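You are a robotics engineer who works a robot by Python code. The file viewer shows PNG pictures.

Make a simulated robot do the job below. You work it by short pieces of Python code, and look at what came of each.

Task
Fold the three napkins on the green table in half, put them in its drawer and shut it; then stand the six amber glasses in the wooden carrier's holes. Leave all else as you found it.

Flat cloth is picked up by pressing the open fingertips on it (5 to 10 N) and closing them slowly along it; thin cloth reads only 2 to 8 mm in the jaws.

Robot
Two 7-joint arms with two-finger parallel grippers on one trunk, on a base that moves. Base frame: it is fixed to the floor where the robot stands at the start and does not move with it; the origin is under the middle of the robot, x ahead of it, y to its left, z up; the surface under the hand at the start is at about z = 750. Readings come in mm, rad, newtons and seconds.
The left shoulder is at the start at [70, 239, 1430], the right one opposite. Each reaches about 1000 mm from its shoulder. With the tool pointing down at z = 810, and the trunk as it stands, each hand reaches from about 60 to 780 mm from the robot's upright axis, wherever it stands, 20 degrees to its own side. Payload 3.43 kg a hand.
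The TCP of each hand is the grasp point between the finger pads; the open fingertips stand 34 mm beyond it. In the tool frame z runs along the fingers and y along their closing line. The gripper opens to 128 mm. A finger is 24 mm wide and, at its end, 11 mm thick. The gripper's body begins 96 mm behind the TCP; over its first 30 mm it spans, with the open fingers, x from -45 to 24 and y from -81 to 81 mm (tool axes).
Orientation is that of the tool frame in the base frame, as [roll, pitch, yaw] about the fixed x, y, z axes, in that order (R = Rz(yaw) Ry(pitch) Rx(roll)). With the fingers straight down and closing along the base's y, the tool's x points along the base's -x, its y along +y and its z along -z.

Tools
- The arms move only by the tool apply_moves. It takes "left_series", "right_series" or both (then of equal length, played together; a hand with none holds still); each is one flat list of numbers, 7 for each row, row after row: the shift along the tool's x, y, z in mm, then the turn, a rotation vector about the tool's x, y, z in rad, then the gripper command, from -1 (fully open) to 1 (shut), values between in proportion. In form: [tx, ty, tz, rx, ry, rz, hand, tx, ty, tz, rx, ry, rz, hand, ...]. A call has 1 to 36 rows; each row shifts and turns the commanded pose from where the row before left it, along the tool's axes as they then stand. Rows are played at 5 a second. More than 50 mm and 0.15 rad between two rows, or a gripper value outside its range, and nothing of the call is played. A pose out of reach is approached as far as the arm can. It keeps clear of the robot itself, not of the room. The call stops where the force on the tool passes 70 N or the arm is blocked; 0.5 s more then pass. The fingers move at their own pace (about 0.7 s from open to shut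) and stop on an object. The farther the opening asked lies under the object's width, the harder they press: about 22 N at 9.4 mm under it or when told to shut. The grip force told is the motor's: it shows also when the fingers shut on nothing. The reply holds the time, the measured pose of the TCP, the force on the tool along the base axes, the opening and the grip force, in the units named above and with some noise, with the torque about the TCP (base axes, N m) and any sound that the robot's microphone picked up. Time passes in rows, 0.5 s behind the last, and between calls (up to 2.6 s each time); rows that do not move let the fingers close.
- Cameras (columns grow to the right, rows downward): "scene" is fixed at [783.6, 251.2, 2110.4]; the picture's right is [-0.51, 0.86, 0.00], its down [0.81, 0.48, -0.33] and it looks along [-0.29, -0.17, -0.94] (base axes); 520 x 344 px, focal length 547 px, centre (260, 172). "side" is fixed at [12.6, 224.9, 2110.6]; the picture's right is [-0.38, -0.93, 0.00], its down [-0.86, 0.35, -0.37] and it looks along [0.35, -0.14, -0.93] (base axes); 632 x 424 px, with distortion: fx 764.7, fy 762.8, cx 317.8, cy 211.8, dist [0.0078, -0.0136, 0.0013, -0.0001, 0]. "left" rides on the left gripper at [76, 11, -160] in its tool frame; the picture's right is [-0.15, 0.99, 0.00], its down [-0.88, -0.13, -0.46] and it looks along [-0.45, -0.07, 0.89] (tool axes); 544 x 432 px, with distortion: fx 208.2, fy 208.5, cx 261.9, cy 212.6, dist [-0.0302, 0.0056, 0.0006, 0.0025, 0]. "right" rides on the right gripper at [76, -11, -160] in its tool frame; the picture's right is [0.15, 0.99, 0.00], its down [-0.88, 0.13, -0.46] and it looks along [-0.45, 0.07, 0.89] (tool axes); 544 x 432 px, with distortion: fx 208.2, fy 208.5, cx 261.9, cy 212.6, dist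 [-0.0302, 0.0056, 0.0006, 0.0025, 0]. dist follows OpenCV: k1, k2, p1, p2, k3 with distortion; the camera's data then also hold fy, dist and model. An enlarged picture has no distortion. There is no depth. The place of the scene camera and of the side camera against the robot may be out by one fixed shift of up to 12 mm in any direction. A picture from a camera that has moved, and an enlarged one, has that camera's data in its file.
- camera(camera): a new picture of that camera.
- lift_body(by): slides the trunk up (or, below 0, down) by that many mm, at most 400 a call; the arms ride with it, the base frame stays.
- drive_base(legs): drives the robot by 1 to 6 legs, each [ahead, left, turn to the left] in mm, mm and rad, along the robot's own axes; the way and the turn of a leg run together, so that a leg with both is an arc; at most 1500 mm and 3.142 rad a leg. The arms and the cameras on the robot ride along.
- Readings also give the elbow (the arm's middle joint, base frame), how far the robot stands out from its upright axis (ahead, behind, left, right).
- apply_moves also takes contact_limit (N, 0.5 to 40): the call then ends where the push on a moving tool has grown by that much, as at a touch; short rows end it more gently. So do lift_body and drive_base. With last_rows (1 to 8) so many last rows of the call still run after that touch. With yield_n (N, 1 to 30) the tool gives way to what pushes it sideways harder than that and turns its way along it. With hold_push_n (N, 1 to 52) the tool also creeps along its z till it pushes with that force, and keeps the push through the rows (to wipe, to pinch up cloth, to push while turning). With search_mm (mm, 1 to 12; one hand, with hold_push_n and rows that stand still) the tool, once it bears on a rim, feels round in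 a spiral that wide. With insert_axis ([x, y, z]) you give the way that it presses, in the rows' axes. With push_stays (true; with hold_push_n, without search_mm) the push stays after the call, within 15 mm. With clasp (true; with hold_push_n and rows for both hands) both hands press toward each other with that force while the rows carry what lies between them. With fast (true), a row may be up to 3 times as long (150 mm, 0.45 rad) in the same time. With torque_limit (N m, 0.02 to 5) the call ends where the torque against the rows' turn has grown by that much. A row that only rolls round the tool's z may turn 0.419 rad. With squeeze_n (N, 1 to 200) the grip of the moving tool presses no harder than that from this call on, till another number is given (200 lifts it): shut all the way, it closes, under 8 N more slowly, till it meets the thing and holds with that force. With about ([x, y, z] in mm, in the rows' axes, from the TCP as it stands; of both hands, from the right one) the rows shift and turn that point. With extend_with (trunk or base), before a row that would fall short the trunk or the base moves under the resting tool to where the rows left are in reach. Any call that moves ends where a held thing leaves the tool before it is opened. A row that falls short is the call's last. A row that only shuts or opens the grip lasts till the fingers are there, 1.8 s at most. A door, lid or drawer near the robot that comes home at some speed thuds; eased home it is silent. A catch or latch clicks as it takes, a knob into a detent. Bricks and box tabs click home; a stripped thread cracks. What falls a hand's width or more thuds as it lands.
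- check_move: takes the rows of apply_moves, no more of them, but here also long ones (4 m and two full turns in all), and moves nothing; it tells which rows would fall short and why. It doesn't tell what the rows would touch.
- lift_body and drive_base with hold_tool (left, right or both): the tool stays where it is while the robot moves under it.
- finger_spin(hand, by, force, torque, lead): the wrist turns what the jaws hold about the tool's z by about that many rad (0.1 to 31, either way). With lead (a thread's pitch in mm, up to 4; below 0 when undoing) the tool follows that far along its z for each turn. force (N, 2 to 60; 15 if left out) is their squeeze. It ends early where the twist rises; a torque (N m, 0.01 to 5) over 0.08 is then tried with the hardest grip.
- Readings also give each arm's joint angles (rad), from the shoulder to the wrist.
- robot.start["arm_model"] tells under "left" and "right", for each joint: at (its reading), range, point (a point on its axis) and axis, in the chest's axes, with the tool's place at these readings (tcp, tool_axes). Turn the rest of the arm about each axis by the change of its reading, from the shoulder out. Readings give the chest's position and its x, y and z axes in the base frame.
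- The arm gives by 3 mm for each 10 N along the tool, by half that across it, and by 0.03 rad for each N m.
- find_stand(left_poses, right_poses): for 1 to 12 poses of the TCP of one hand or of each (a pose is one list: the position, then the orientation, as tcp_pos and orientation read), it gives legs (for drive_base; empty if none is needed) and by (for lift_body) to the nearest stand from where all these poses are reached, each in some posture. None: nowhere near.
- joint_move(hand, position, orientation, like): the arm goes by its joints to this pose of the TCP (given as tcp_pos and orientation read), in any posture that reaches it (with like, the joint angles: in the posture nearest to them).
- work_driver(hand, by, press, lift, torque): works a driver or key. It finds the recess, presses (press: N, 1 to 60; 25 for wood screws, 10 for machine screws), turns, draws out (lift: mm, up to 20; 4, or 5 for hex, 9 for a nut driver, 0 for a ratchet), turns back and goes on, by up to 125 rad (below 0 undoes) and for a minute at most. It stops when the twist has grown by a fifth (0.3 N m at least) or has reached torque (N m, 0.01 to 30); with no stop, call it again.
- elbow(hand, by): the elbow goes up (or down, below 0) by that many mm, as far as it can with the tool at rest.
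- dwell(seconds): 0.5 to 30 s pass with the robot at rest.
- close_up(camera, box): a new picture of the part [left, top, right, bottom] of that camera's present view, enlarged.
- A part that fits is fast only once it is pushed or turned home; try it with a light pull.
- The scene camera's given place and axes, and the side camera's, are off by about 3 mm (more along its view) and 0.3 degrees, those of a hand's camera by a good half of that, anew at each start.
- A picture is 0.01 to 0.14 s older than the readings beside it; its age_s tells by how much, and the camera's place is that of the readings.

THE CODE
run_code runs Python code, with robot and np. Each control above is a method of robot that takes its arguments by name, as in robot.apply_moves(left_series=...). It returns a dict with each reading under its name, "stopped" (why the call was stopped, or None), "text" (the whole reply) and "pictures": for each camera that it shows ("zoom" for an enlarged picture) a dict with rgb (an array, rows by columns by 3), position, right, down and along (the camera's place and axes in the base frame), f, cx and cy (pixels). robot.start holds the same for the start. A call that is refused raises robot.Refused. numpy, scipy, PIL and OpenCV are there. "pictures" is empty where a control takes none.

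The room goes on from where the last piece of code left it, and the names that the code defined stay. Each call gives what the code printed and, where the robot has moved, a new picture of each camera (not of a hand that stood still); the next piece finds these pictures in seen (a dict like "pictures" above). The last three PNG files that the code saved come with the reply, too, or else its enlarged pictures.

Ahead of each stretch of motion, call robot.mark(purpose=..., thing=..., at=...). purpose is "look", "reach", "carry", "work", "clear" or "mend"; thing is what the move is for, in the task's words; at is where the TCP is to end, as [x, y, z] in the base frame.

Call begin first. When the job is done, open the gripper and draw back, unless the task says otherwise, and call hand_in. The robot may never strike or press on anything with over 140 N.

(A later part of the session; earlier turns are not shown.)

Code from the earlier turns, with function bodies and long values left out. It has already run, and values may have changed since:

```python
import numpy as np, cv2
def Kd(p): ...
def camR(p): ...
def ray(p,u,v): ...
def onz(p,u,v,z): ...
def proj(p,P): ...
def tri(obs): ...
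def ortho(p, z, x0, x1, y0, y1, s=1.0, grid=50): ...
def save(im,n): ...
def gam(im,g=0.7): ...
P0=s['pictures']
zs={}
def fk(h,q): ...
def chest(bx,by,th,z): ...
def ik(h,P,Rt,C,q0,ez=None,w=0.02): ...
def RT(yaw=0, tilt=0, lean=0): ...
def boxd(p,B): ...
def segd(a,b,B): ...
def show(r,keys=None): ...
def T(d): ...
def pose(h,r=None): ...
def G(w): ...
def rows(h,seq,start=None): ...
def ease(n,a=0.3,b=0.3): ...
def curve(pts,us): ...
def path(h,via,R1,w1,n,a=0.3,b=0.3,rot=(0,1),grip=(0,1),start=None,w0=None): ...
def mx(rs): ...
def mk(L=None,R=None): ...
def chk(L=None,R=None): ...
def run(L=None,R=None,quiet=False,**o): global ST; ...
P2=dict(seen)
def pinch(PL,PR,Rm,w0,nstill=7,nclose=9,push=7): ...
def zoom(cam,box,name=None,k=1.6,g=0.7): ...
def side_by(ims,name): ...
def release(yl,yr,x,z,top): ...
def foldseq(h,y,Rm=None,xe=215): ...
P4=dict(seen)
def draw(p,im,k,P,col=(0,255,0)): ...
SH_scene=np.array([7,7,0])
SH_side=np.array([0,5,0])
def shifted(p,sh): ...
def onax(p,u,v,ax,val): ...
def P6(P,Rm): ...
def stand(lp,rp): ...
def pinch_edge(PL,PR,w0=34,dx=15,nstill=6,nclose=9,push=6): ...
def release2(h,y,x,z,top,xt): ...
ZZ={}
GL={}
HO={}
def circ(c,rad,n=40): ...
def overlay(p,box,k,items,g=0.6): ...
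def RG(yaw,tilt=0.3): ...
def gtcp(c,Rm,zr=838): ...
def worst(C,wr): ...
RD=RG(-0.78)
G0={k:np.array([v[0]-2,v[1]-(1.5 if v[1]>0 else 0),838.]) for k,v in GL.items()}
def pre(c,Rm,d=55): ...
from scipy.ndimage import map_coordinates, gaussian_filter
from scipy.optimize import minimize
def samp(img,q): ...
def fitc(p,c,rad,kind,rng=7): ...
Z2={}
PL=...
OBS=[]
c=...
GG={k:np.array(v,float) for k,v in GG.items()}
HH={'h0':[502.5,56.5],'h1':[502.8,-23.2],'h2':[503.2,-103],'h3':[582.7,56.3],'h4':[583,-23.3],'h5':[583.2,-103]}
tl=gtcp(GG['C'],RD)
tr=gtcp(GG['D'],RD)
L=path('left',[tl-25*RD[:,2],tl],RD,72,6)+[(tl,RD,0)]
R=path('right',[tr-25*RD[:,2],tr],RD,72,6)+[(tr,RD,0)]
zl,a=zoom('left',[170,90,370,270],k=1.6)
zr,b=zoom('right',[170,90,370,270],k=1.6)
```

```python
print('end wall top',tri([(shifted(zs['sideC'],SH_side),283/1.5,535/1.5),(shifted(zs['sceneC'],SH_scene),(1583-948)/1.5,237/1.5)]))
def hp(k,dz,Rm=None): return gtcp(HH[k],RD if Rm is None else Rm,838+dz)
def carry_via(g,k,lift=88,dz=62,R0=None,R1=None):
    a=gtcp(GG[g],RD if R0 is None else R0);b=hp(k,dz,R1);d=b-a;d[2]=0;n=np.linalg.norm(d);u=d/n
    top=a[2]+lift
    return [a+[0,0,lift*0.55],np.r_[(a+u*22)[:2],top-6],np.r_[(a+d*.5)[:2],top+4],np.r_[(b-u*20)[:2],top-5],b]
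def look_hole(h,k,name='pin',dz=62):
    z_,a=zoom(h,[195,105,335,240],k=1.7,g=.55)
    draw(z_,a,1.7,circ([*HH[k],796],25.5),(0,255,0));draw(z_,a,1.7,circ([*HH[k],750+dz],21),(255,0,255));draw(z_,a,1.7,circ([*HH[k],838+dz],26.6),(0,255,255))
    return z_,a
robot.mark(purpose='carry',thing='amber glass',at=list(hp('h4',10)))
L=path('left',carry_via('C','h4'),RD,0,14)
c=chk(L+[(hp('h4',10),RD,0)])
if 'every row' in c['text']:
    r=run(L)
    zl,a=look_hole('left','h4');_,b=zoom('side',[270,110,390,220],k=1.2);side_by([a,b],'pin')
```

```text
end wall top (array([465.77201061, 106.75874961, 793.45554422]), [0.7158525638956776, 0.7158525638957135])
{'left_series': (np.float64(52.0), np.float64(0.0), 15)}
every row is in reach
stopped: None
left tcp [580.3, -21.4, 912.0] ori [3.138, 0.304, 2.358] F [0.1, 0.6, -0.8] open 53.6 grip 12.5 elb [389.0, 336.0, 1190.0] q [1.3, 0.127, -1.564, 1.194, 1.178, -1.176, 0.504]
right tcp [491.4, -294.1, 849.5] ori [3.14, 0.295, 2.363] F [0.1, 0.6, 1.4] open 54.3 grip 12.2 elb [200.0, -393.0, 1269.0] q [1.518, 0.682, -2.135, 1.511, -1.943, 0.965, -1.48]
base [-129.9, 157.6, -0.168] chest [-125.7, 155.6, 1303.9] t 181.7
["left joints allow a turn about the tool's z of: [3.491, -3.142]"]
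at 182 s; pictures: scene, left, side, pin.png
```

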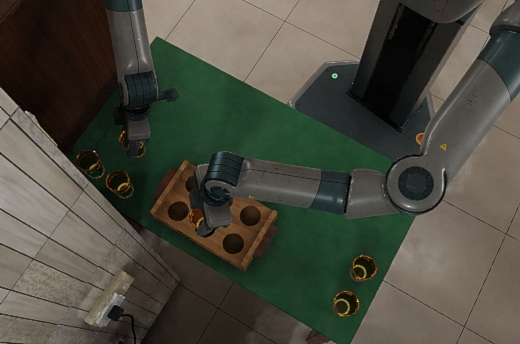

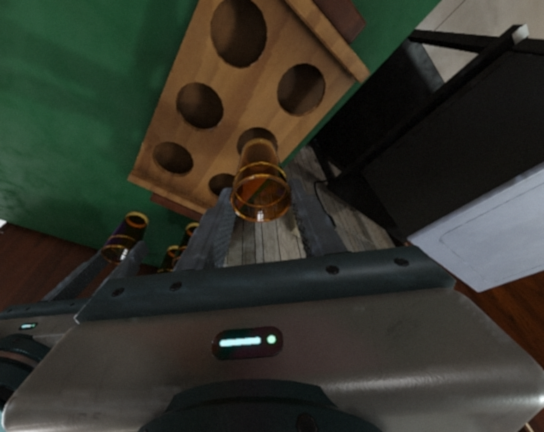

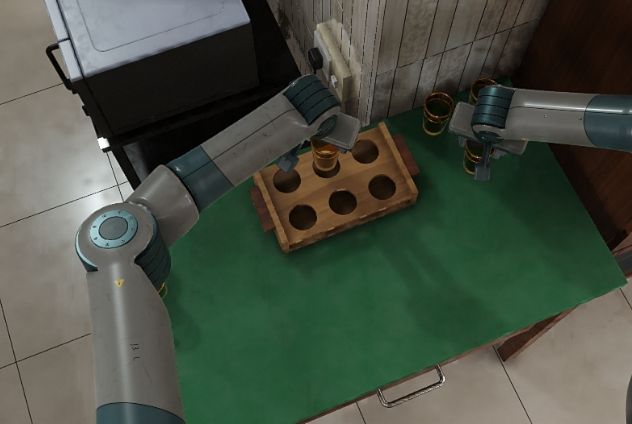

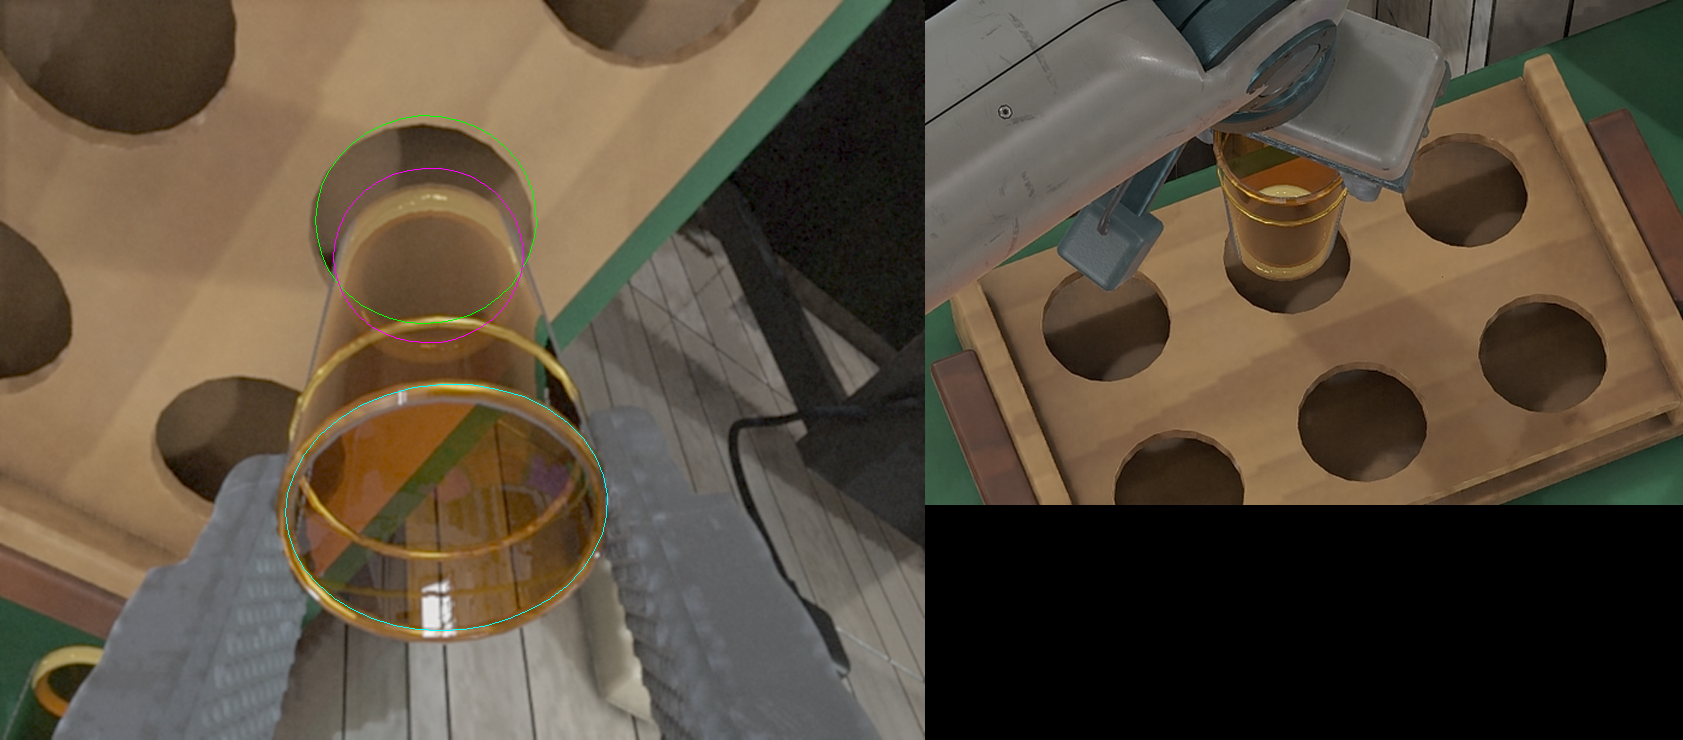

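```python
def insert(h,k,Rm=None,off=(0,0),dz1=2):
    Rm=RD if Rm is None else Rm
    p,_=pose(h);e=hp(k,dz1,Rm)+[off[0],off[1],0];n=int(np.ceil((p[2]-e[2])/5))
    seq=[(np.r_[e[:2],p[2]+(e[2]-p[2])*(i+1)/n],Rm,0) for i in range(n)]
    r=run(seq if h=='left' else None,seq if h=='right' else None,contact_limit=4,quiet=True)
    p,_=pose(h);print(h,r['stopped'],'\n tcp',p,'dz',round(p[2]-hp(k,0,Rm)[2],1),'F',r[h+'_wrist_force'],'open',r[h+'_opening'],[l for l in r['text'].split('\n') if 'heard' in l]);return r
r=insert('left','h4')
zl,a=look_hole('left','h4',dz=10);_,b=zoom('side',[270,110,390,220],k=1.2);side_by([a,b],'pin')
```

```text
left stopped in row 13 (left hand): the force on the tool changed by as much as was asked; the commanded pose now lies on the row's line, as far along as the tool got 
 tcp [581.1 -20.  862.9] dz 13.4 F [0.2, 0.4, 0.0] open 53.6 []
at 185 s; pictures: scene, left, side, pin.png
```

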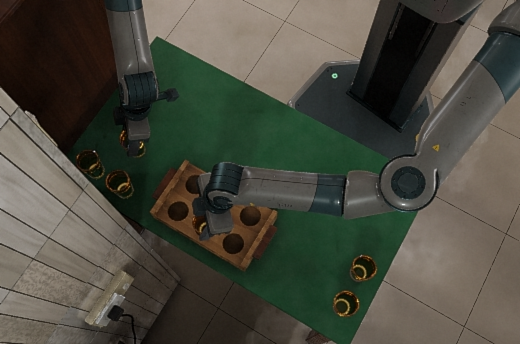

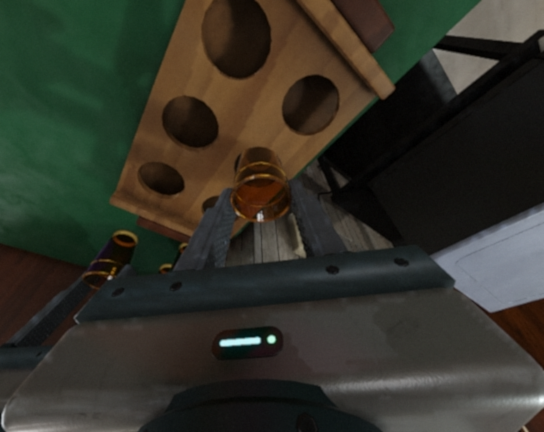

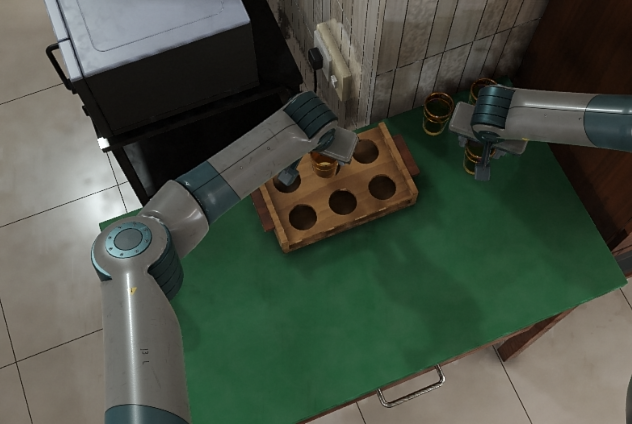

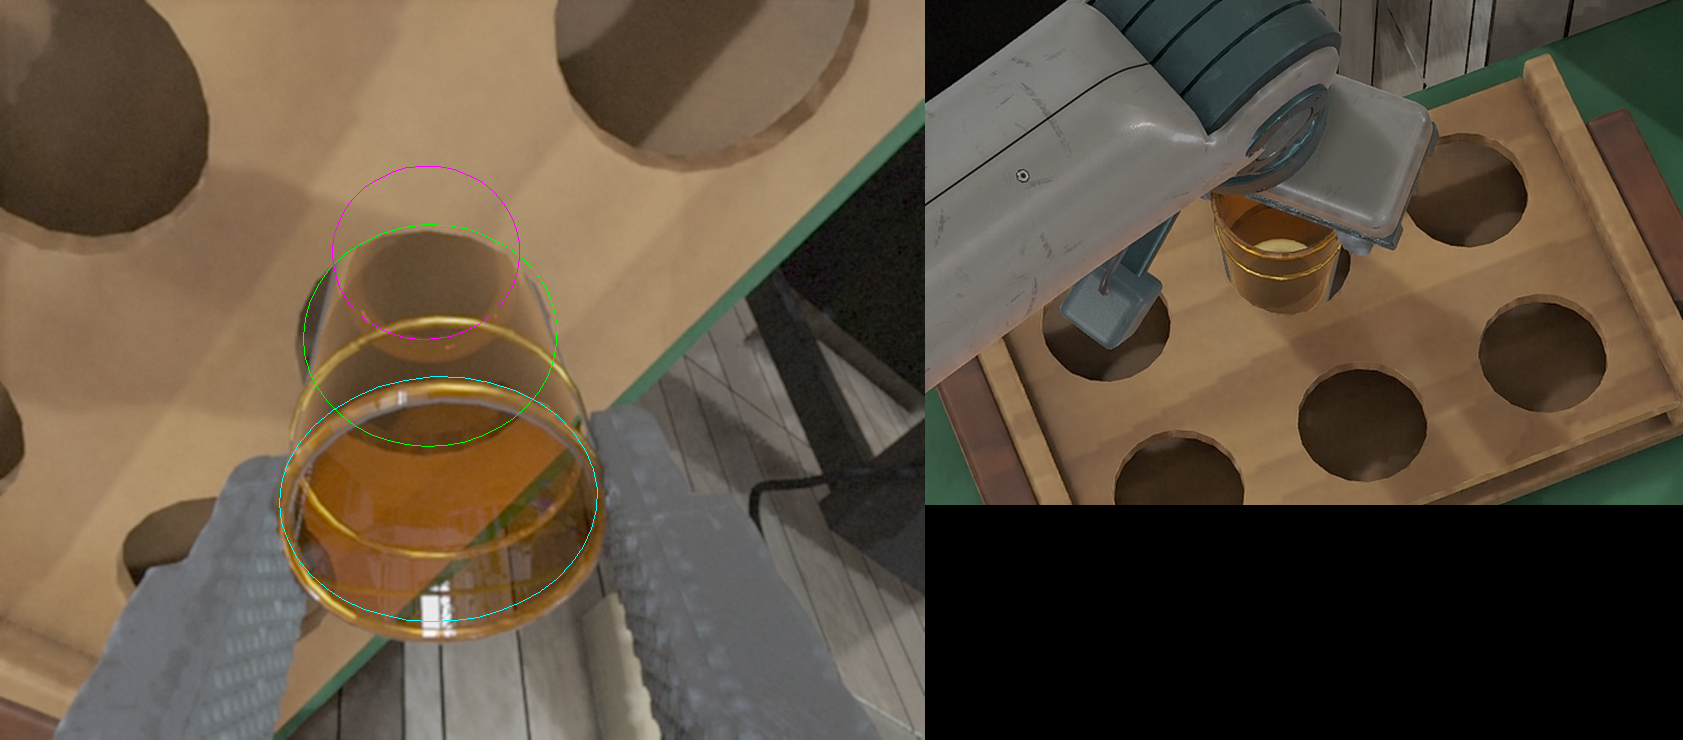

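```python
def letgo(h,w=68):
    p,R_=pose(h);z=R_[:,2]
    return [(p,R_,w),(p-10*z,R_,w),(p-32*z,R_,w)]
HH['h4']=[582.5,-24.5];HH['h3']=[582.3,55.5];HH['h5']=[582.5,-104.5];HH['h0']=[502.3,55.5];HH['h1']=[502.4,-24.5];HH['h2']=[502.5,-104.5]
robot.mark(purpose='clear',thing='amber glass',at=list(pose('left')[0]-32*RD[:,2]))
r=run(letgo('left'),quiet=True);print(r['stopped'])
robot.mark(purpose='carry',thing='amber glass',at=list(hp('h1',12)))
pl,_=pose('left');pB=pre(GG['B'],RD)
L=path('left',[pl+[-8,25,32],[565,170,935],pB+[0,-35,14],pB],RD,76,15,a=.2)
R=path('right',carry_via('D','h1'),RD,0,15)
c=chk(L,R)
if 'every row' in c['text']:
    r=run(L,R)
    zr,a=look_hole('right','h1');zl,b=zoom('left',[170,90,370,250],k=1.6);draw(zl,b,1.6,circ(GG['B'],26.6),(0,255,255));side_by([a,b],'pin')
    print(fitc(zl,GG['B'],26.5,'rim'))
    _=zoom('side',[240,110,430,260],'sd',k=1.5)
```

```text
None
{'left_series': (np.float64(35.7), np.float64(0.001), 15), 'right_series': (np.float64(33.2), np.float64(0.0), 15)}
every row is in reach
stopped: None
left tcp [563.9, 366.5, 903.3] ori [-3.14, 0.299, 2.36] F [0.1, 0.6, 1.0] open 76.8 grip 0.0 elb [291.0, 661.0, 1211.0] q [1.227, 0.939, -1.534, 1.691, 1.281, -1.061, 0.178]
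right tcp [499.9, -21.9, 912.0] ori [3.138, 0.3, 2.361] F [0.7, -0.6, -0.9] open 54.3 grip 12.9 elb [300.0, -240.0, 1290.0] q [1.571, 0.26, -2.03, 1.604, -1.885, 1.239, -1.065]
base [-129.9, 157.7, -0.168] chest [-125.6, 158.6, 1303.7] t 190.4
["left joints allow a turn about the tool's z of: [3.142, -2.967]", "right joints allow a turn about the tool's z of: [4.712, -1.92]"]
(array([576.77222222, 353.47962963, 838.        ]), np.float64(26.668518518518518), np.float64(3.0))
at 190 s; pictures: scene, right, left, side, pin.png, sd.png
```

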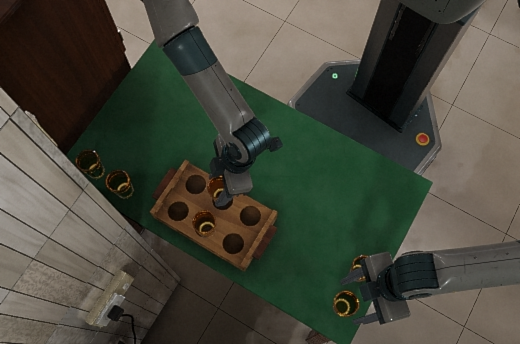

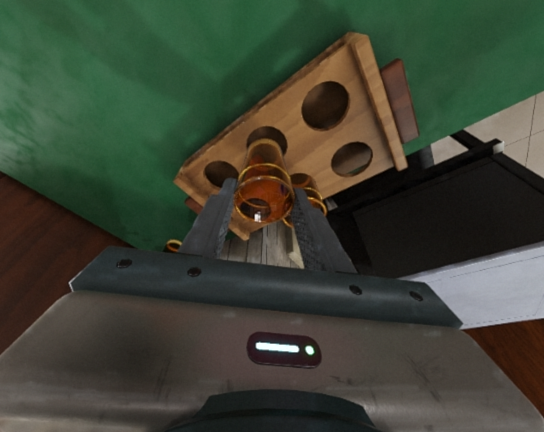

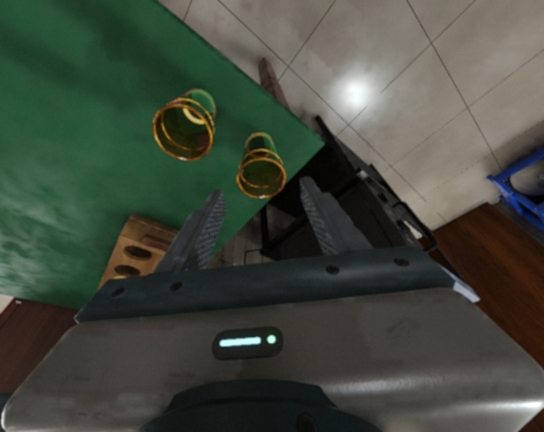

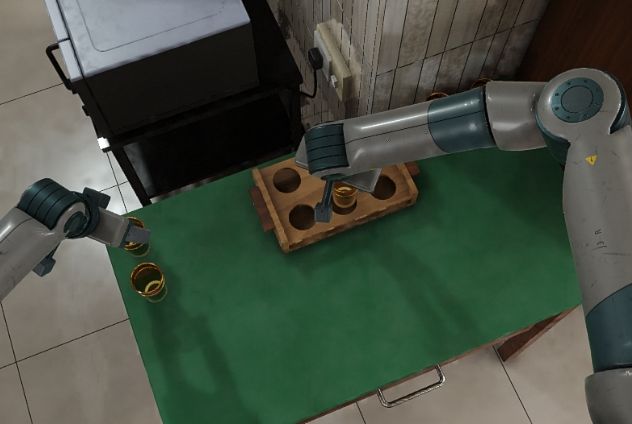

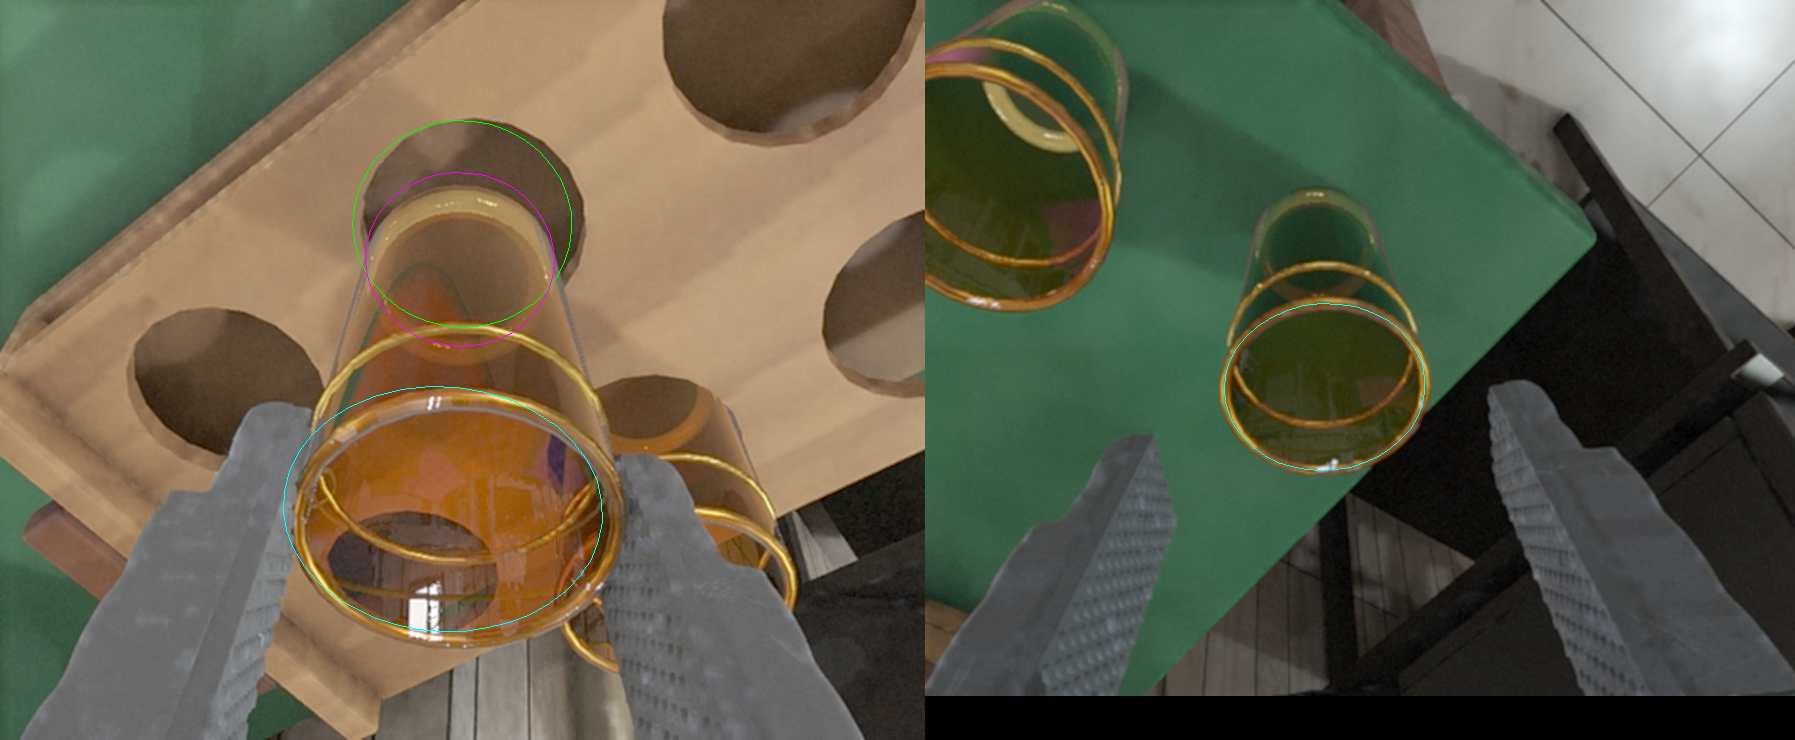

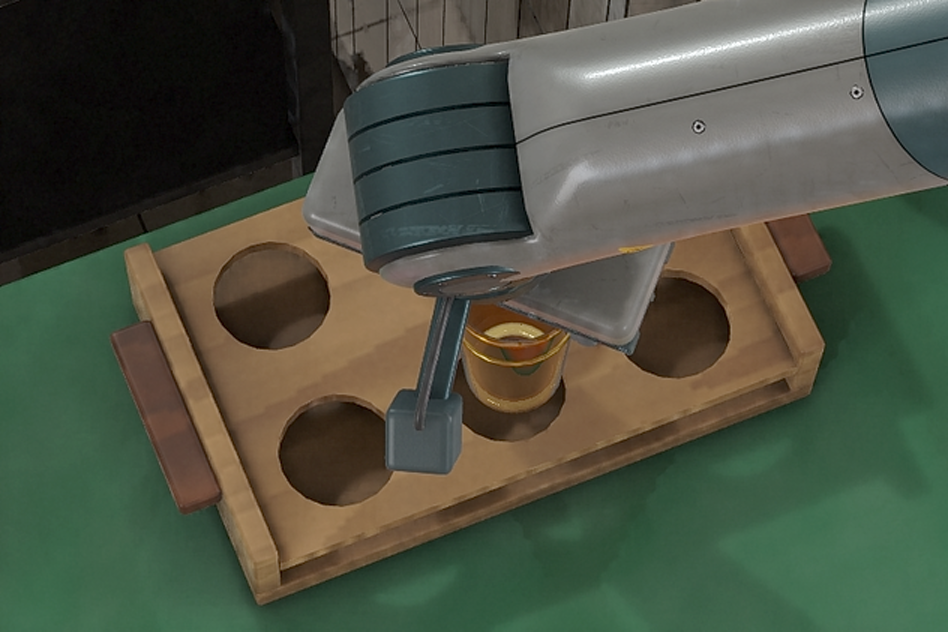

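```python
r=insert('right','h1',off=(1,1),dz1=3)
zr,a=look_hole('right','h1',dz=12);_,b=zoom('side',[280,140,400,250],k=1.2);side_by([a,b],'pin')
```

```text
right stopped in row 12 (right hand): the force on the tool changed by as much as was asked; the commanded pose now lies on the row's line, as far along as the tool got 
 tcp [500.2 -20.5 863.4] dz 13.9 F [0.7, 0.2, 0.7] open 54.0 []
at 193 s; pictures: scene, right, side, pin.png
```

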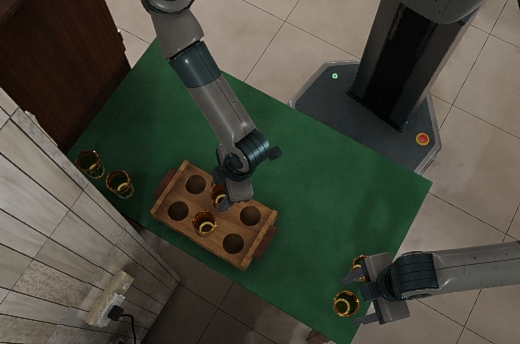

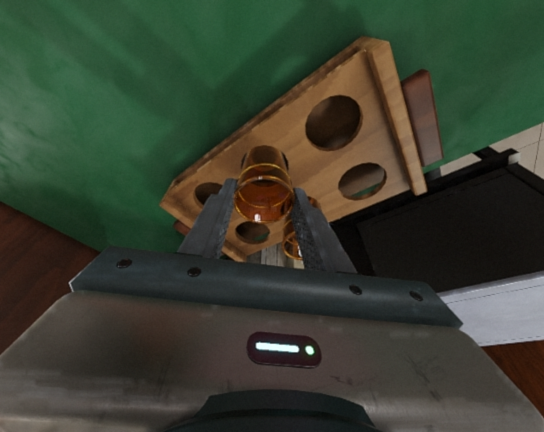

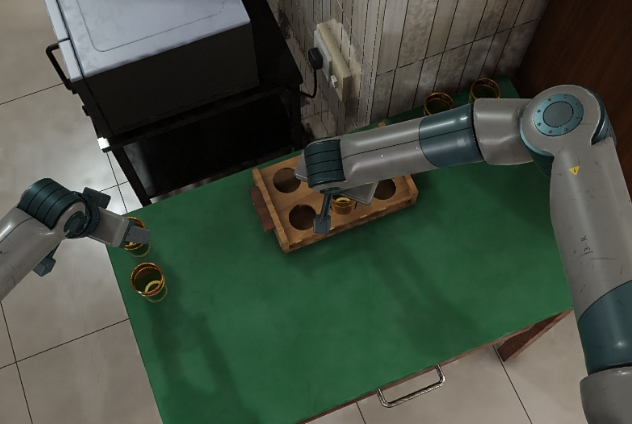

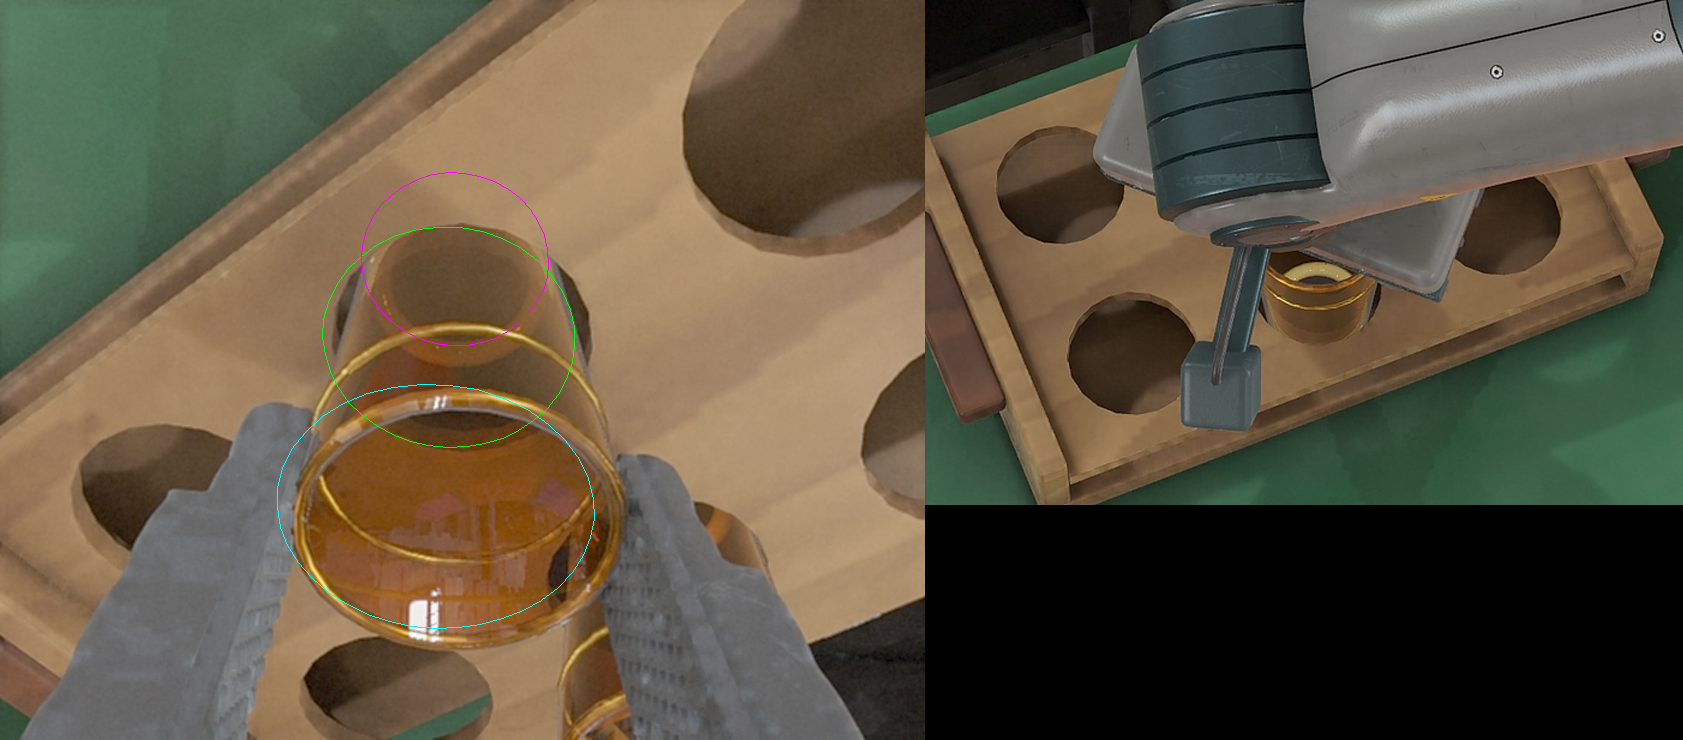

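```python
R0=RG(0)
GG['B']=np.array([576.8,353.4,838.]);GG['E']=np.array([601.8,-262,838.]);GG['F']=np.array([596,-357,838.])
tl=gtcp(GG['B'],RD)
robot.mark(purpose='reach',thing='amber glass',at=list(tl))
L=path('left',[tl-25*RD[:,2],tl],RD,72,6)+[(tl,RD,0)]
A=letgo('right');p,R_=pose('right');R=A+path('right',[p-45*R_[:,2]+[0,-8,3],p-45*R_[:,2]+[6,-40,18]],RD,76,4,a=0,b=.5,start=(A[-1][0],R_),w0=68)
r=run(L,R,squeeze_n=14)
if r['stopped'] is None and 51<r['left_opening']<57:
    robot.mark(purpose='carry',thing='amber glass',at=list(hp('h3',12)))
    L=path('left',carry_via('B','h3'),RD,0,17)
    pE=pre(GG['E'],R0)
    R=path('right',[[545,-180,932],pE+[-6,20,12],pE],R0,74,17,a=.15,b=.5,rot=(0,.75))
    c=chk(L,R)
    if 'every row' in c['text']:
        r=run(L,R)
        zl,a=look_hole('left','h3');zr,b=zoom('right',[170,90,370,250],k=1.6);draw(zr,b,1.6,circ(GG['E'],26.6),(0,255,255));side_by([a,b],'pin')
        print(fitc(zr,GG['E'],26.5,'rim'))
```

```text
stopped: None
left tcp [574.2, 356.1, 849.8] ori [3.14, 0.297, 2.358] F [1.2, 0.3, 0.7] open 55.5 grip 12.8 elb [300.0, 639.0, 1183.0] q [1.152, 0.871, -1.543, 1.581, 1.239, -0.99, 0.154]
right tcp [496.4, -51.5, 924.6] ori [3.14, 0.298, 2.363] F [0.6, 0.3, 0.1] open 76.0 grip 0.2 elb [288.0, -268.0, 1299.0] q [1.592, 0.33, -2.023, 1.651, -1.887, 1.244, -1.096]
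base [-129.9, 157.7, -0.168] chest [-125.5, 158.5, 1303.7] t 195.5
["left joints allow a turn about the tool's z of: [3.142, -2.967]", "right joints allow a turn about the tool's z of: [4.712, -1.92]"]
{'left_series': (np.float64(31.5), np.float64(0.0), 17), 'right_series': (np.float64(20.2), np.float64(0.07), 17)}
every row is in reach
stopped: None
left tcp [580.8, 58.6, 912.3] ori [3.142, 0.3, 2.367] F [-0.1, 0.3, -0.4] open 55.1 grip 12.2 elb [389.0, 415.0, 1187.0] q [1.283, 0.312, -1.543, 1.382, 1.162, -1.194, 0.508]
right tcp [581.4, -262.2, 903.3] ori [-3.138, 0.3, 3.142] F [0.4, -0.1, -0.4] open 73.0 grip 0.0 elb [222.0, -370.0, 1279.0] q [1.541, 0.614, -2.028, 1.283, -1.642, 0.848, -2.553]
base [-129.9, 157.6, -0.168] chest [-125.3, 156.1, 1303.8] t 200.5
["left joints allow a turn about the tool's z of: [3.491, -3.316]", "right joints allow a turn about the tool's z of: [5.585, -0.349]"]
(array([ 601.03997708, -258.67474393,  838.        ]), np.float64(26.894455206745747), np.float64(2.6644437535300427))
at 200 s; pictures: scene, right, left, side, pin.png
```

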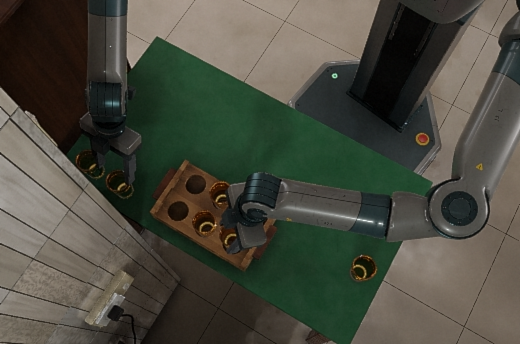

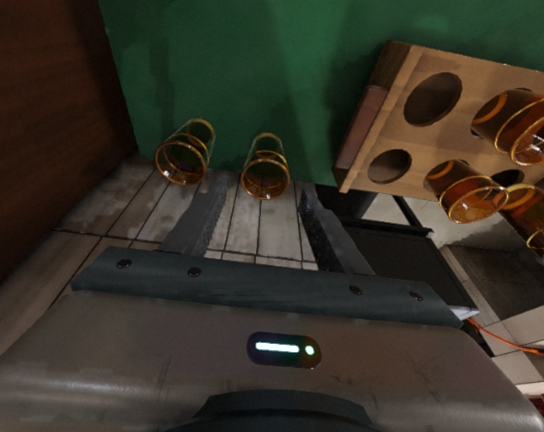

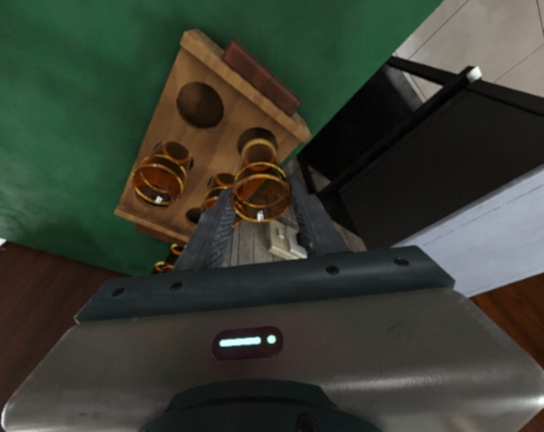

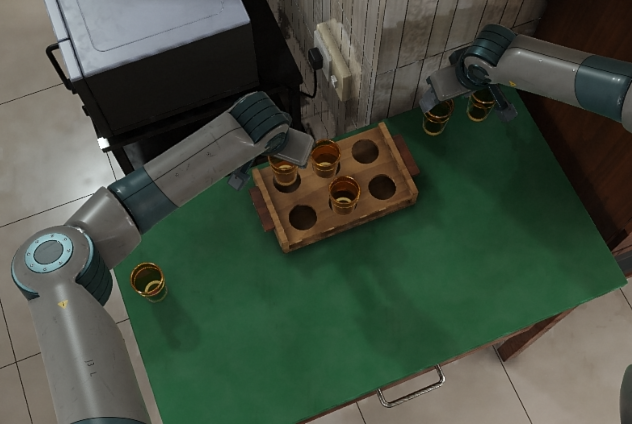

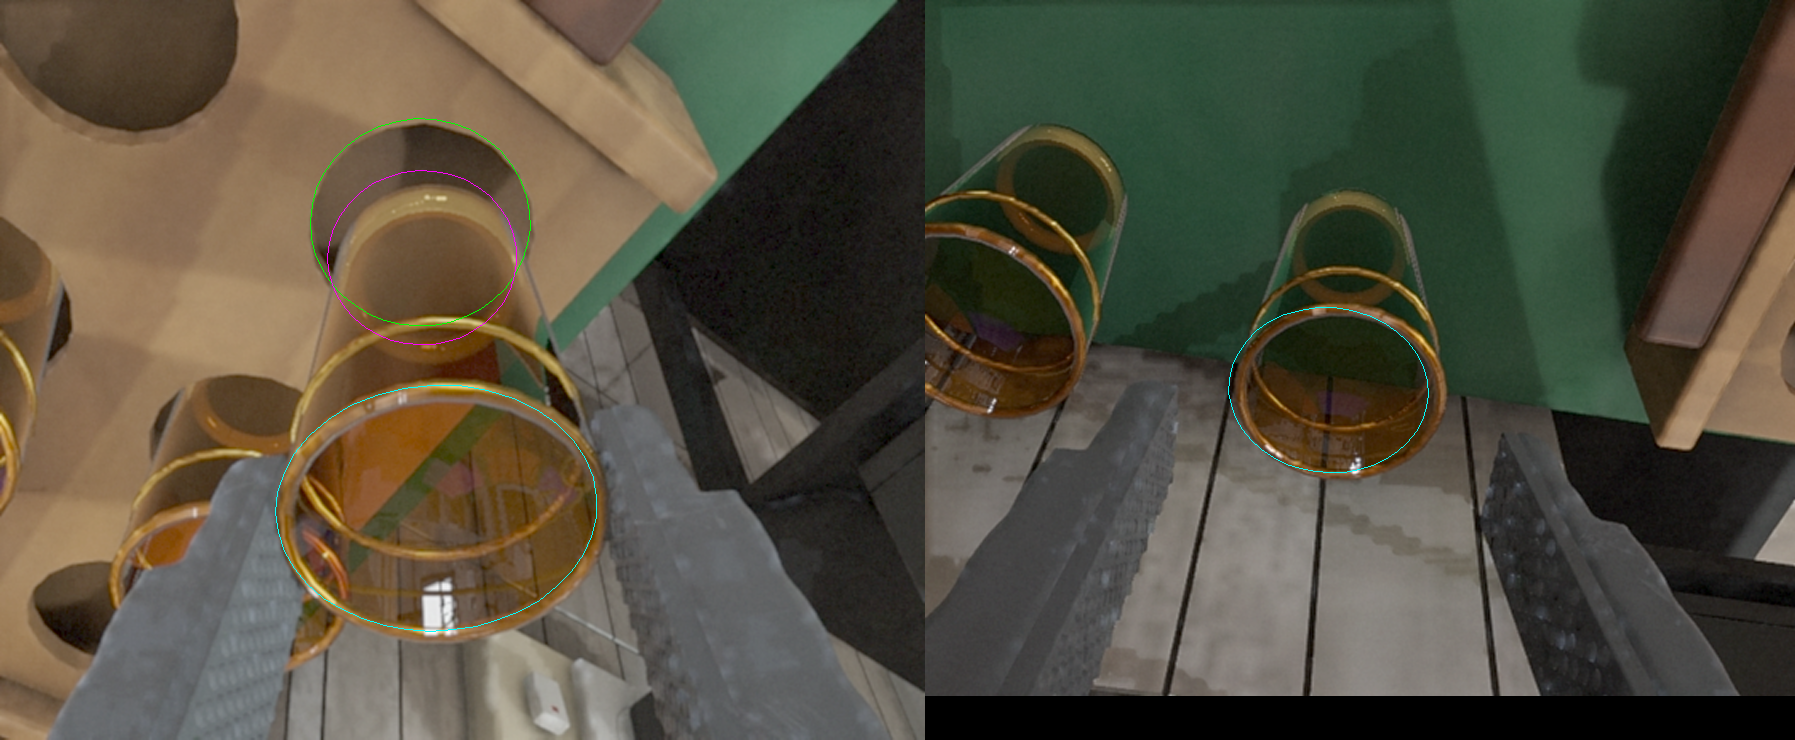

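```python
r=insert('left','h3',off=(-.3,-.3),dz1=3)
zl,a=look_hole('left','h3',dz=12);_,b=zoom('side',[240,120,380,240],k=1.2);side_by([a,b],'pin')
zf,_=zoom('right',[130,100,260,205]);print(fitc(zf,GG['F'],26.5,'rim'))
```

```text
left stopped in row 12 (left hand): the force on the tool changed by as much as was asked; the commanded pose now lies on the row's line, as far along as the tool got 
 tcp [579.4  57.8 863.8] dz 14.3 F [0.6, 0.1, -0.4] open 55.1 []
(array([ 596.5180946 , -353.86148586,  838.        ]), np.float64(26.68586116745778), np.float64(2.6085186699810468))
at 203 s; pictures: scene, left, side, pin.png
```

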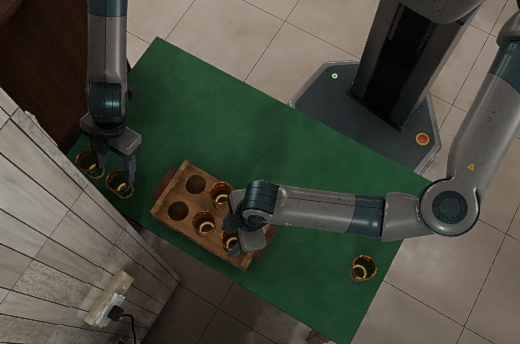

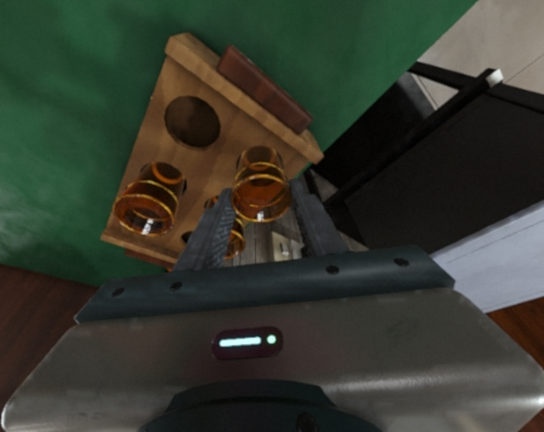

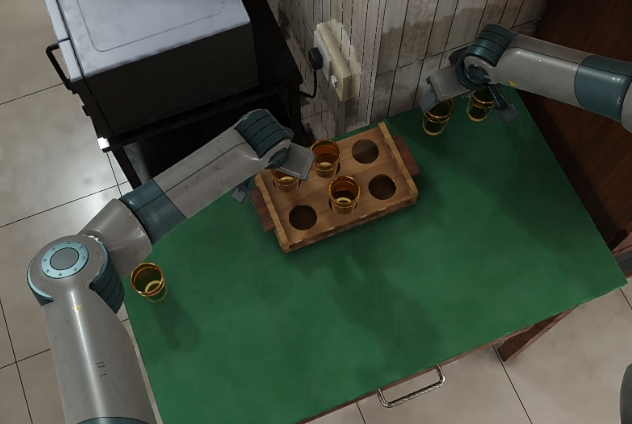

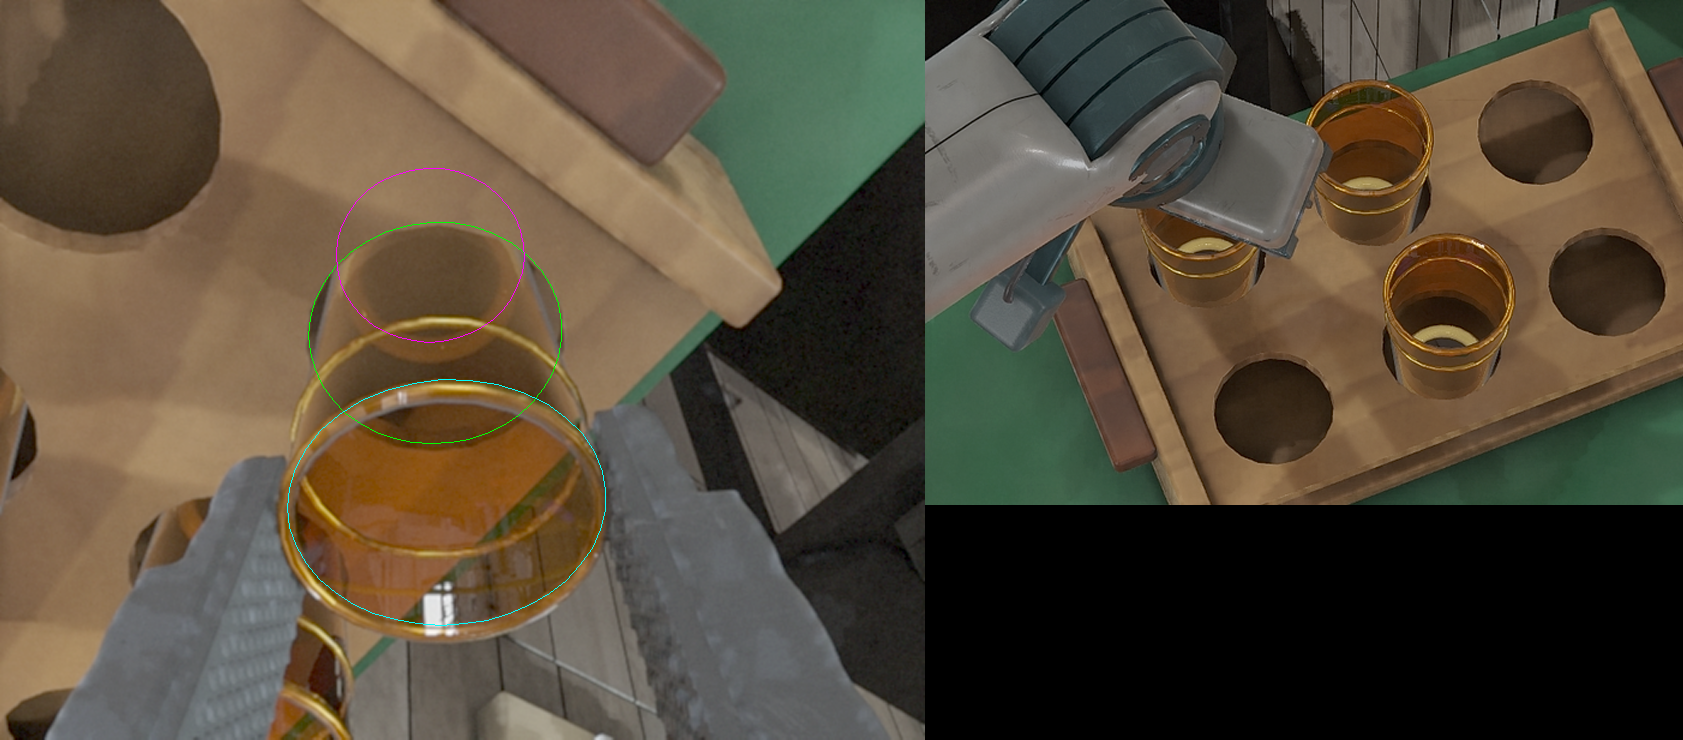

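```python
GG['E']=np.array([601.2,-260.8,838.]);GG['F']=np.array([596.5,-356,838.])
tr=gtcp(GG['E'],R0)
robot.mark(purpose='reach',thing='amber glass',at=list(tr))
R=path('right',[tr-25*R0[:,2],tr],R0,71,6)+[(tr,R0,0)]
A=letgo('left');p,R_=pose('left');L=A+path('left',[p-45*R_[:,2]+[-4,8,3],p-45*R_[:,2]+[-18,50,12]],RD,76,4,a=0,b=.5,start=(A[-1][0],R_),w0=68)
r=run(L,R,squeeze_n=14)
if r['stopped'] is None and 51<r['right_opening']<57:
    robot.mark(purpose='carry',thing='amber glass',at=list(hp('h5',13)))
    R=path('right',carry_via('E','h5',R0=R0),RD,0,15,rot=(.25,.92))
    pA=pre(GG['A'],RD)
    L=path('left',[[505,250,922],pA+[3,-25,10],pA],RD,76,15,a=.15,b=.5)
    c=chk(L,R)
    if 'every row' in c['text']:
        r=run(L,R)
        zr,a=look_hole('right','h5');zl,b=zoom('left',[170,90,370,250],k=1.6);draw(zl,b,1.6,circ(GG['A'],26.6),(0,255,255));side_by([a,b],'pin')
        print(fitc(zl,GG['A'],26.5,'rim'))
```

```text
stopped: None
left tcp [551.4, 117.6, 918.5] ori [3.138, 0.3, 2.36] F [0.6, 0.6, 0.7] open 76.4 grip 0.0 elb [378.0, 482.0, 1188.0] q [1.269, 0.469, -1.538, 1.602, 1.131, -1.218, 0.562]
right tcp [597.4, -260.9, 849.8] ori [3.138, 0.3, 3.14] F [0.0, -0.3, 0.5] open 55.5 grip 12.8 elb [236.0, -345.0, 1238.0] q [1.431, 0.543, -2.002, 1.11, -1.611, 0.792, -2.646]
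base [-129.9, 157.6, -0.168] chest [-125.6, 156.4, 1304.3] t 205.8
["left joints allow a turn about the tool's z of: [3.665, -3.491]", "right joints allow a turn about the tool's z of: [5.585, -0.349]"]
{'left_series': (np.float64(25.9), np.float64(0.0), 15), 'right_series': (np.float64(22.6), np.float64(0.089), 15)}
every row is in reach
stopped: None
left tcp [470.2, 364.1, 900.5] ori [-3.136, 0.302, 2.361] F [1.0, -0.5, -0.1] open 76.4 grip 0.1 elb [254.0, 698.0, 1213.0] q [1.176, 1.058, -1.564, 2.004, 1.127, -1.066, 0.41]
right tcp [579.7, -101.4, 910.7] ori [-3.135, 0.304, 2.367] F [0.8, -0.1, -0.3] open 55.5 grip 12.8 elb [296.0, -250.0, 1288.0] q [1.567, 0.284, -2.056, 1.304, -1.775, 1.136, -1.395]
base [-129.9, 157.6, -0.168] chest [-125.8, 158.6, 1303.9] t 210.1
["left joints allow a turn about the tool's z of: [3.491, -2.618]", "right joints allow a turn about the tool's z of: [4.538, -1.571]"]
(array([483.37837363, 350.44521176, 838.        ]), np.float64(26.434014917695464), np.float64(3.0))
at 210 s; pictures: scene, right, left, side, pin.png
```

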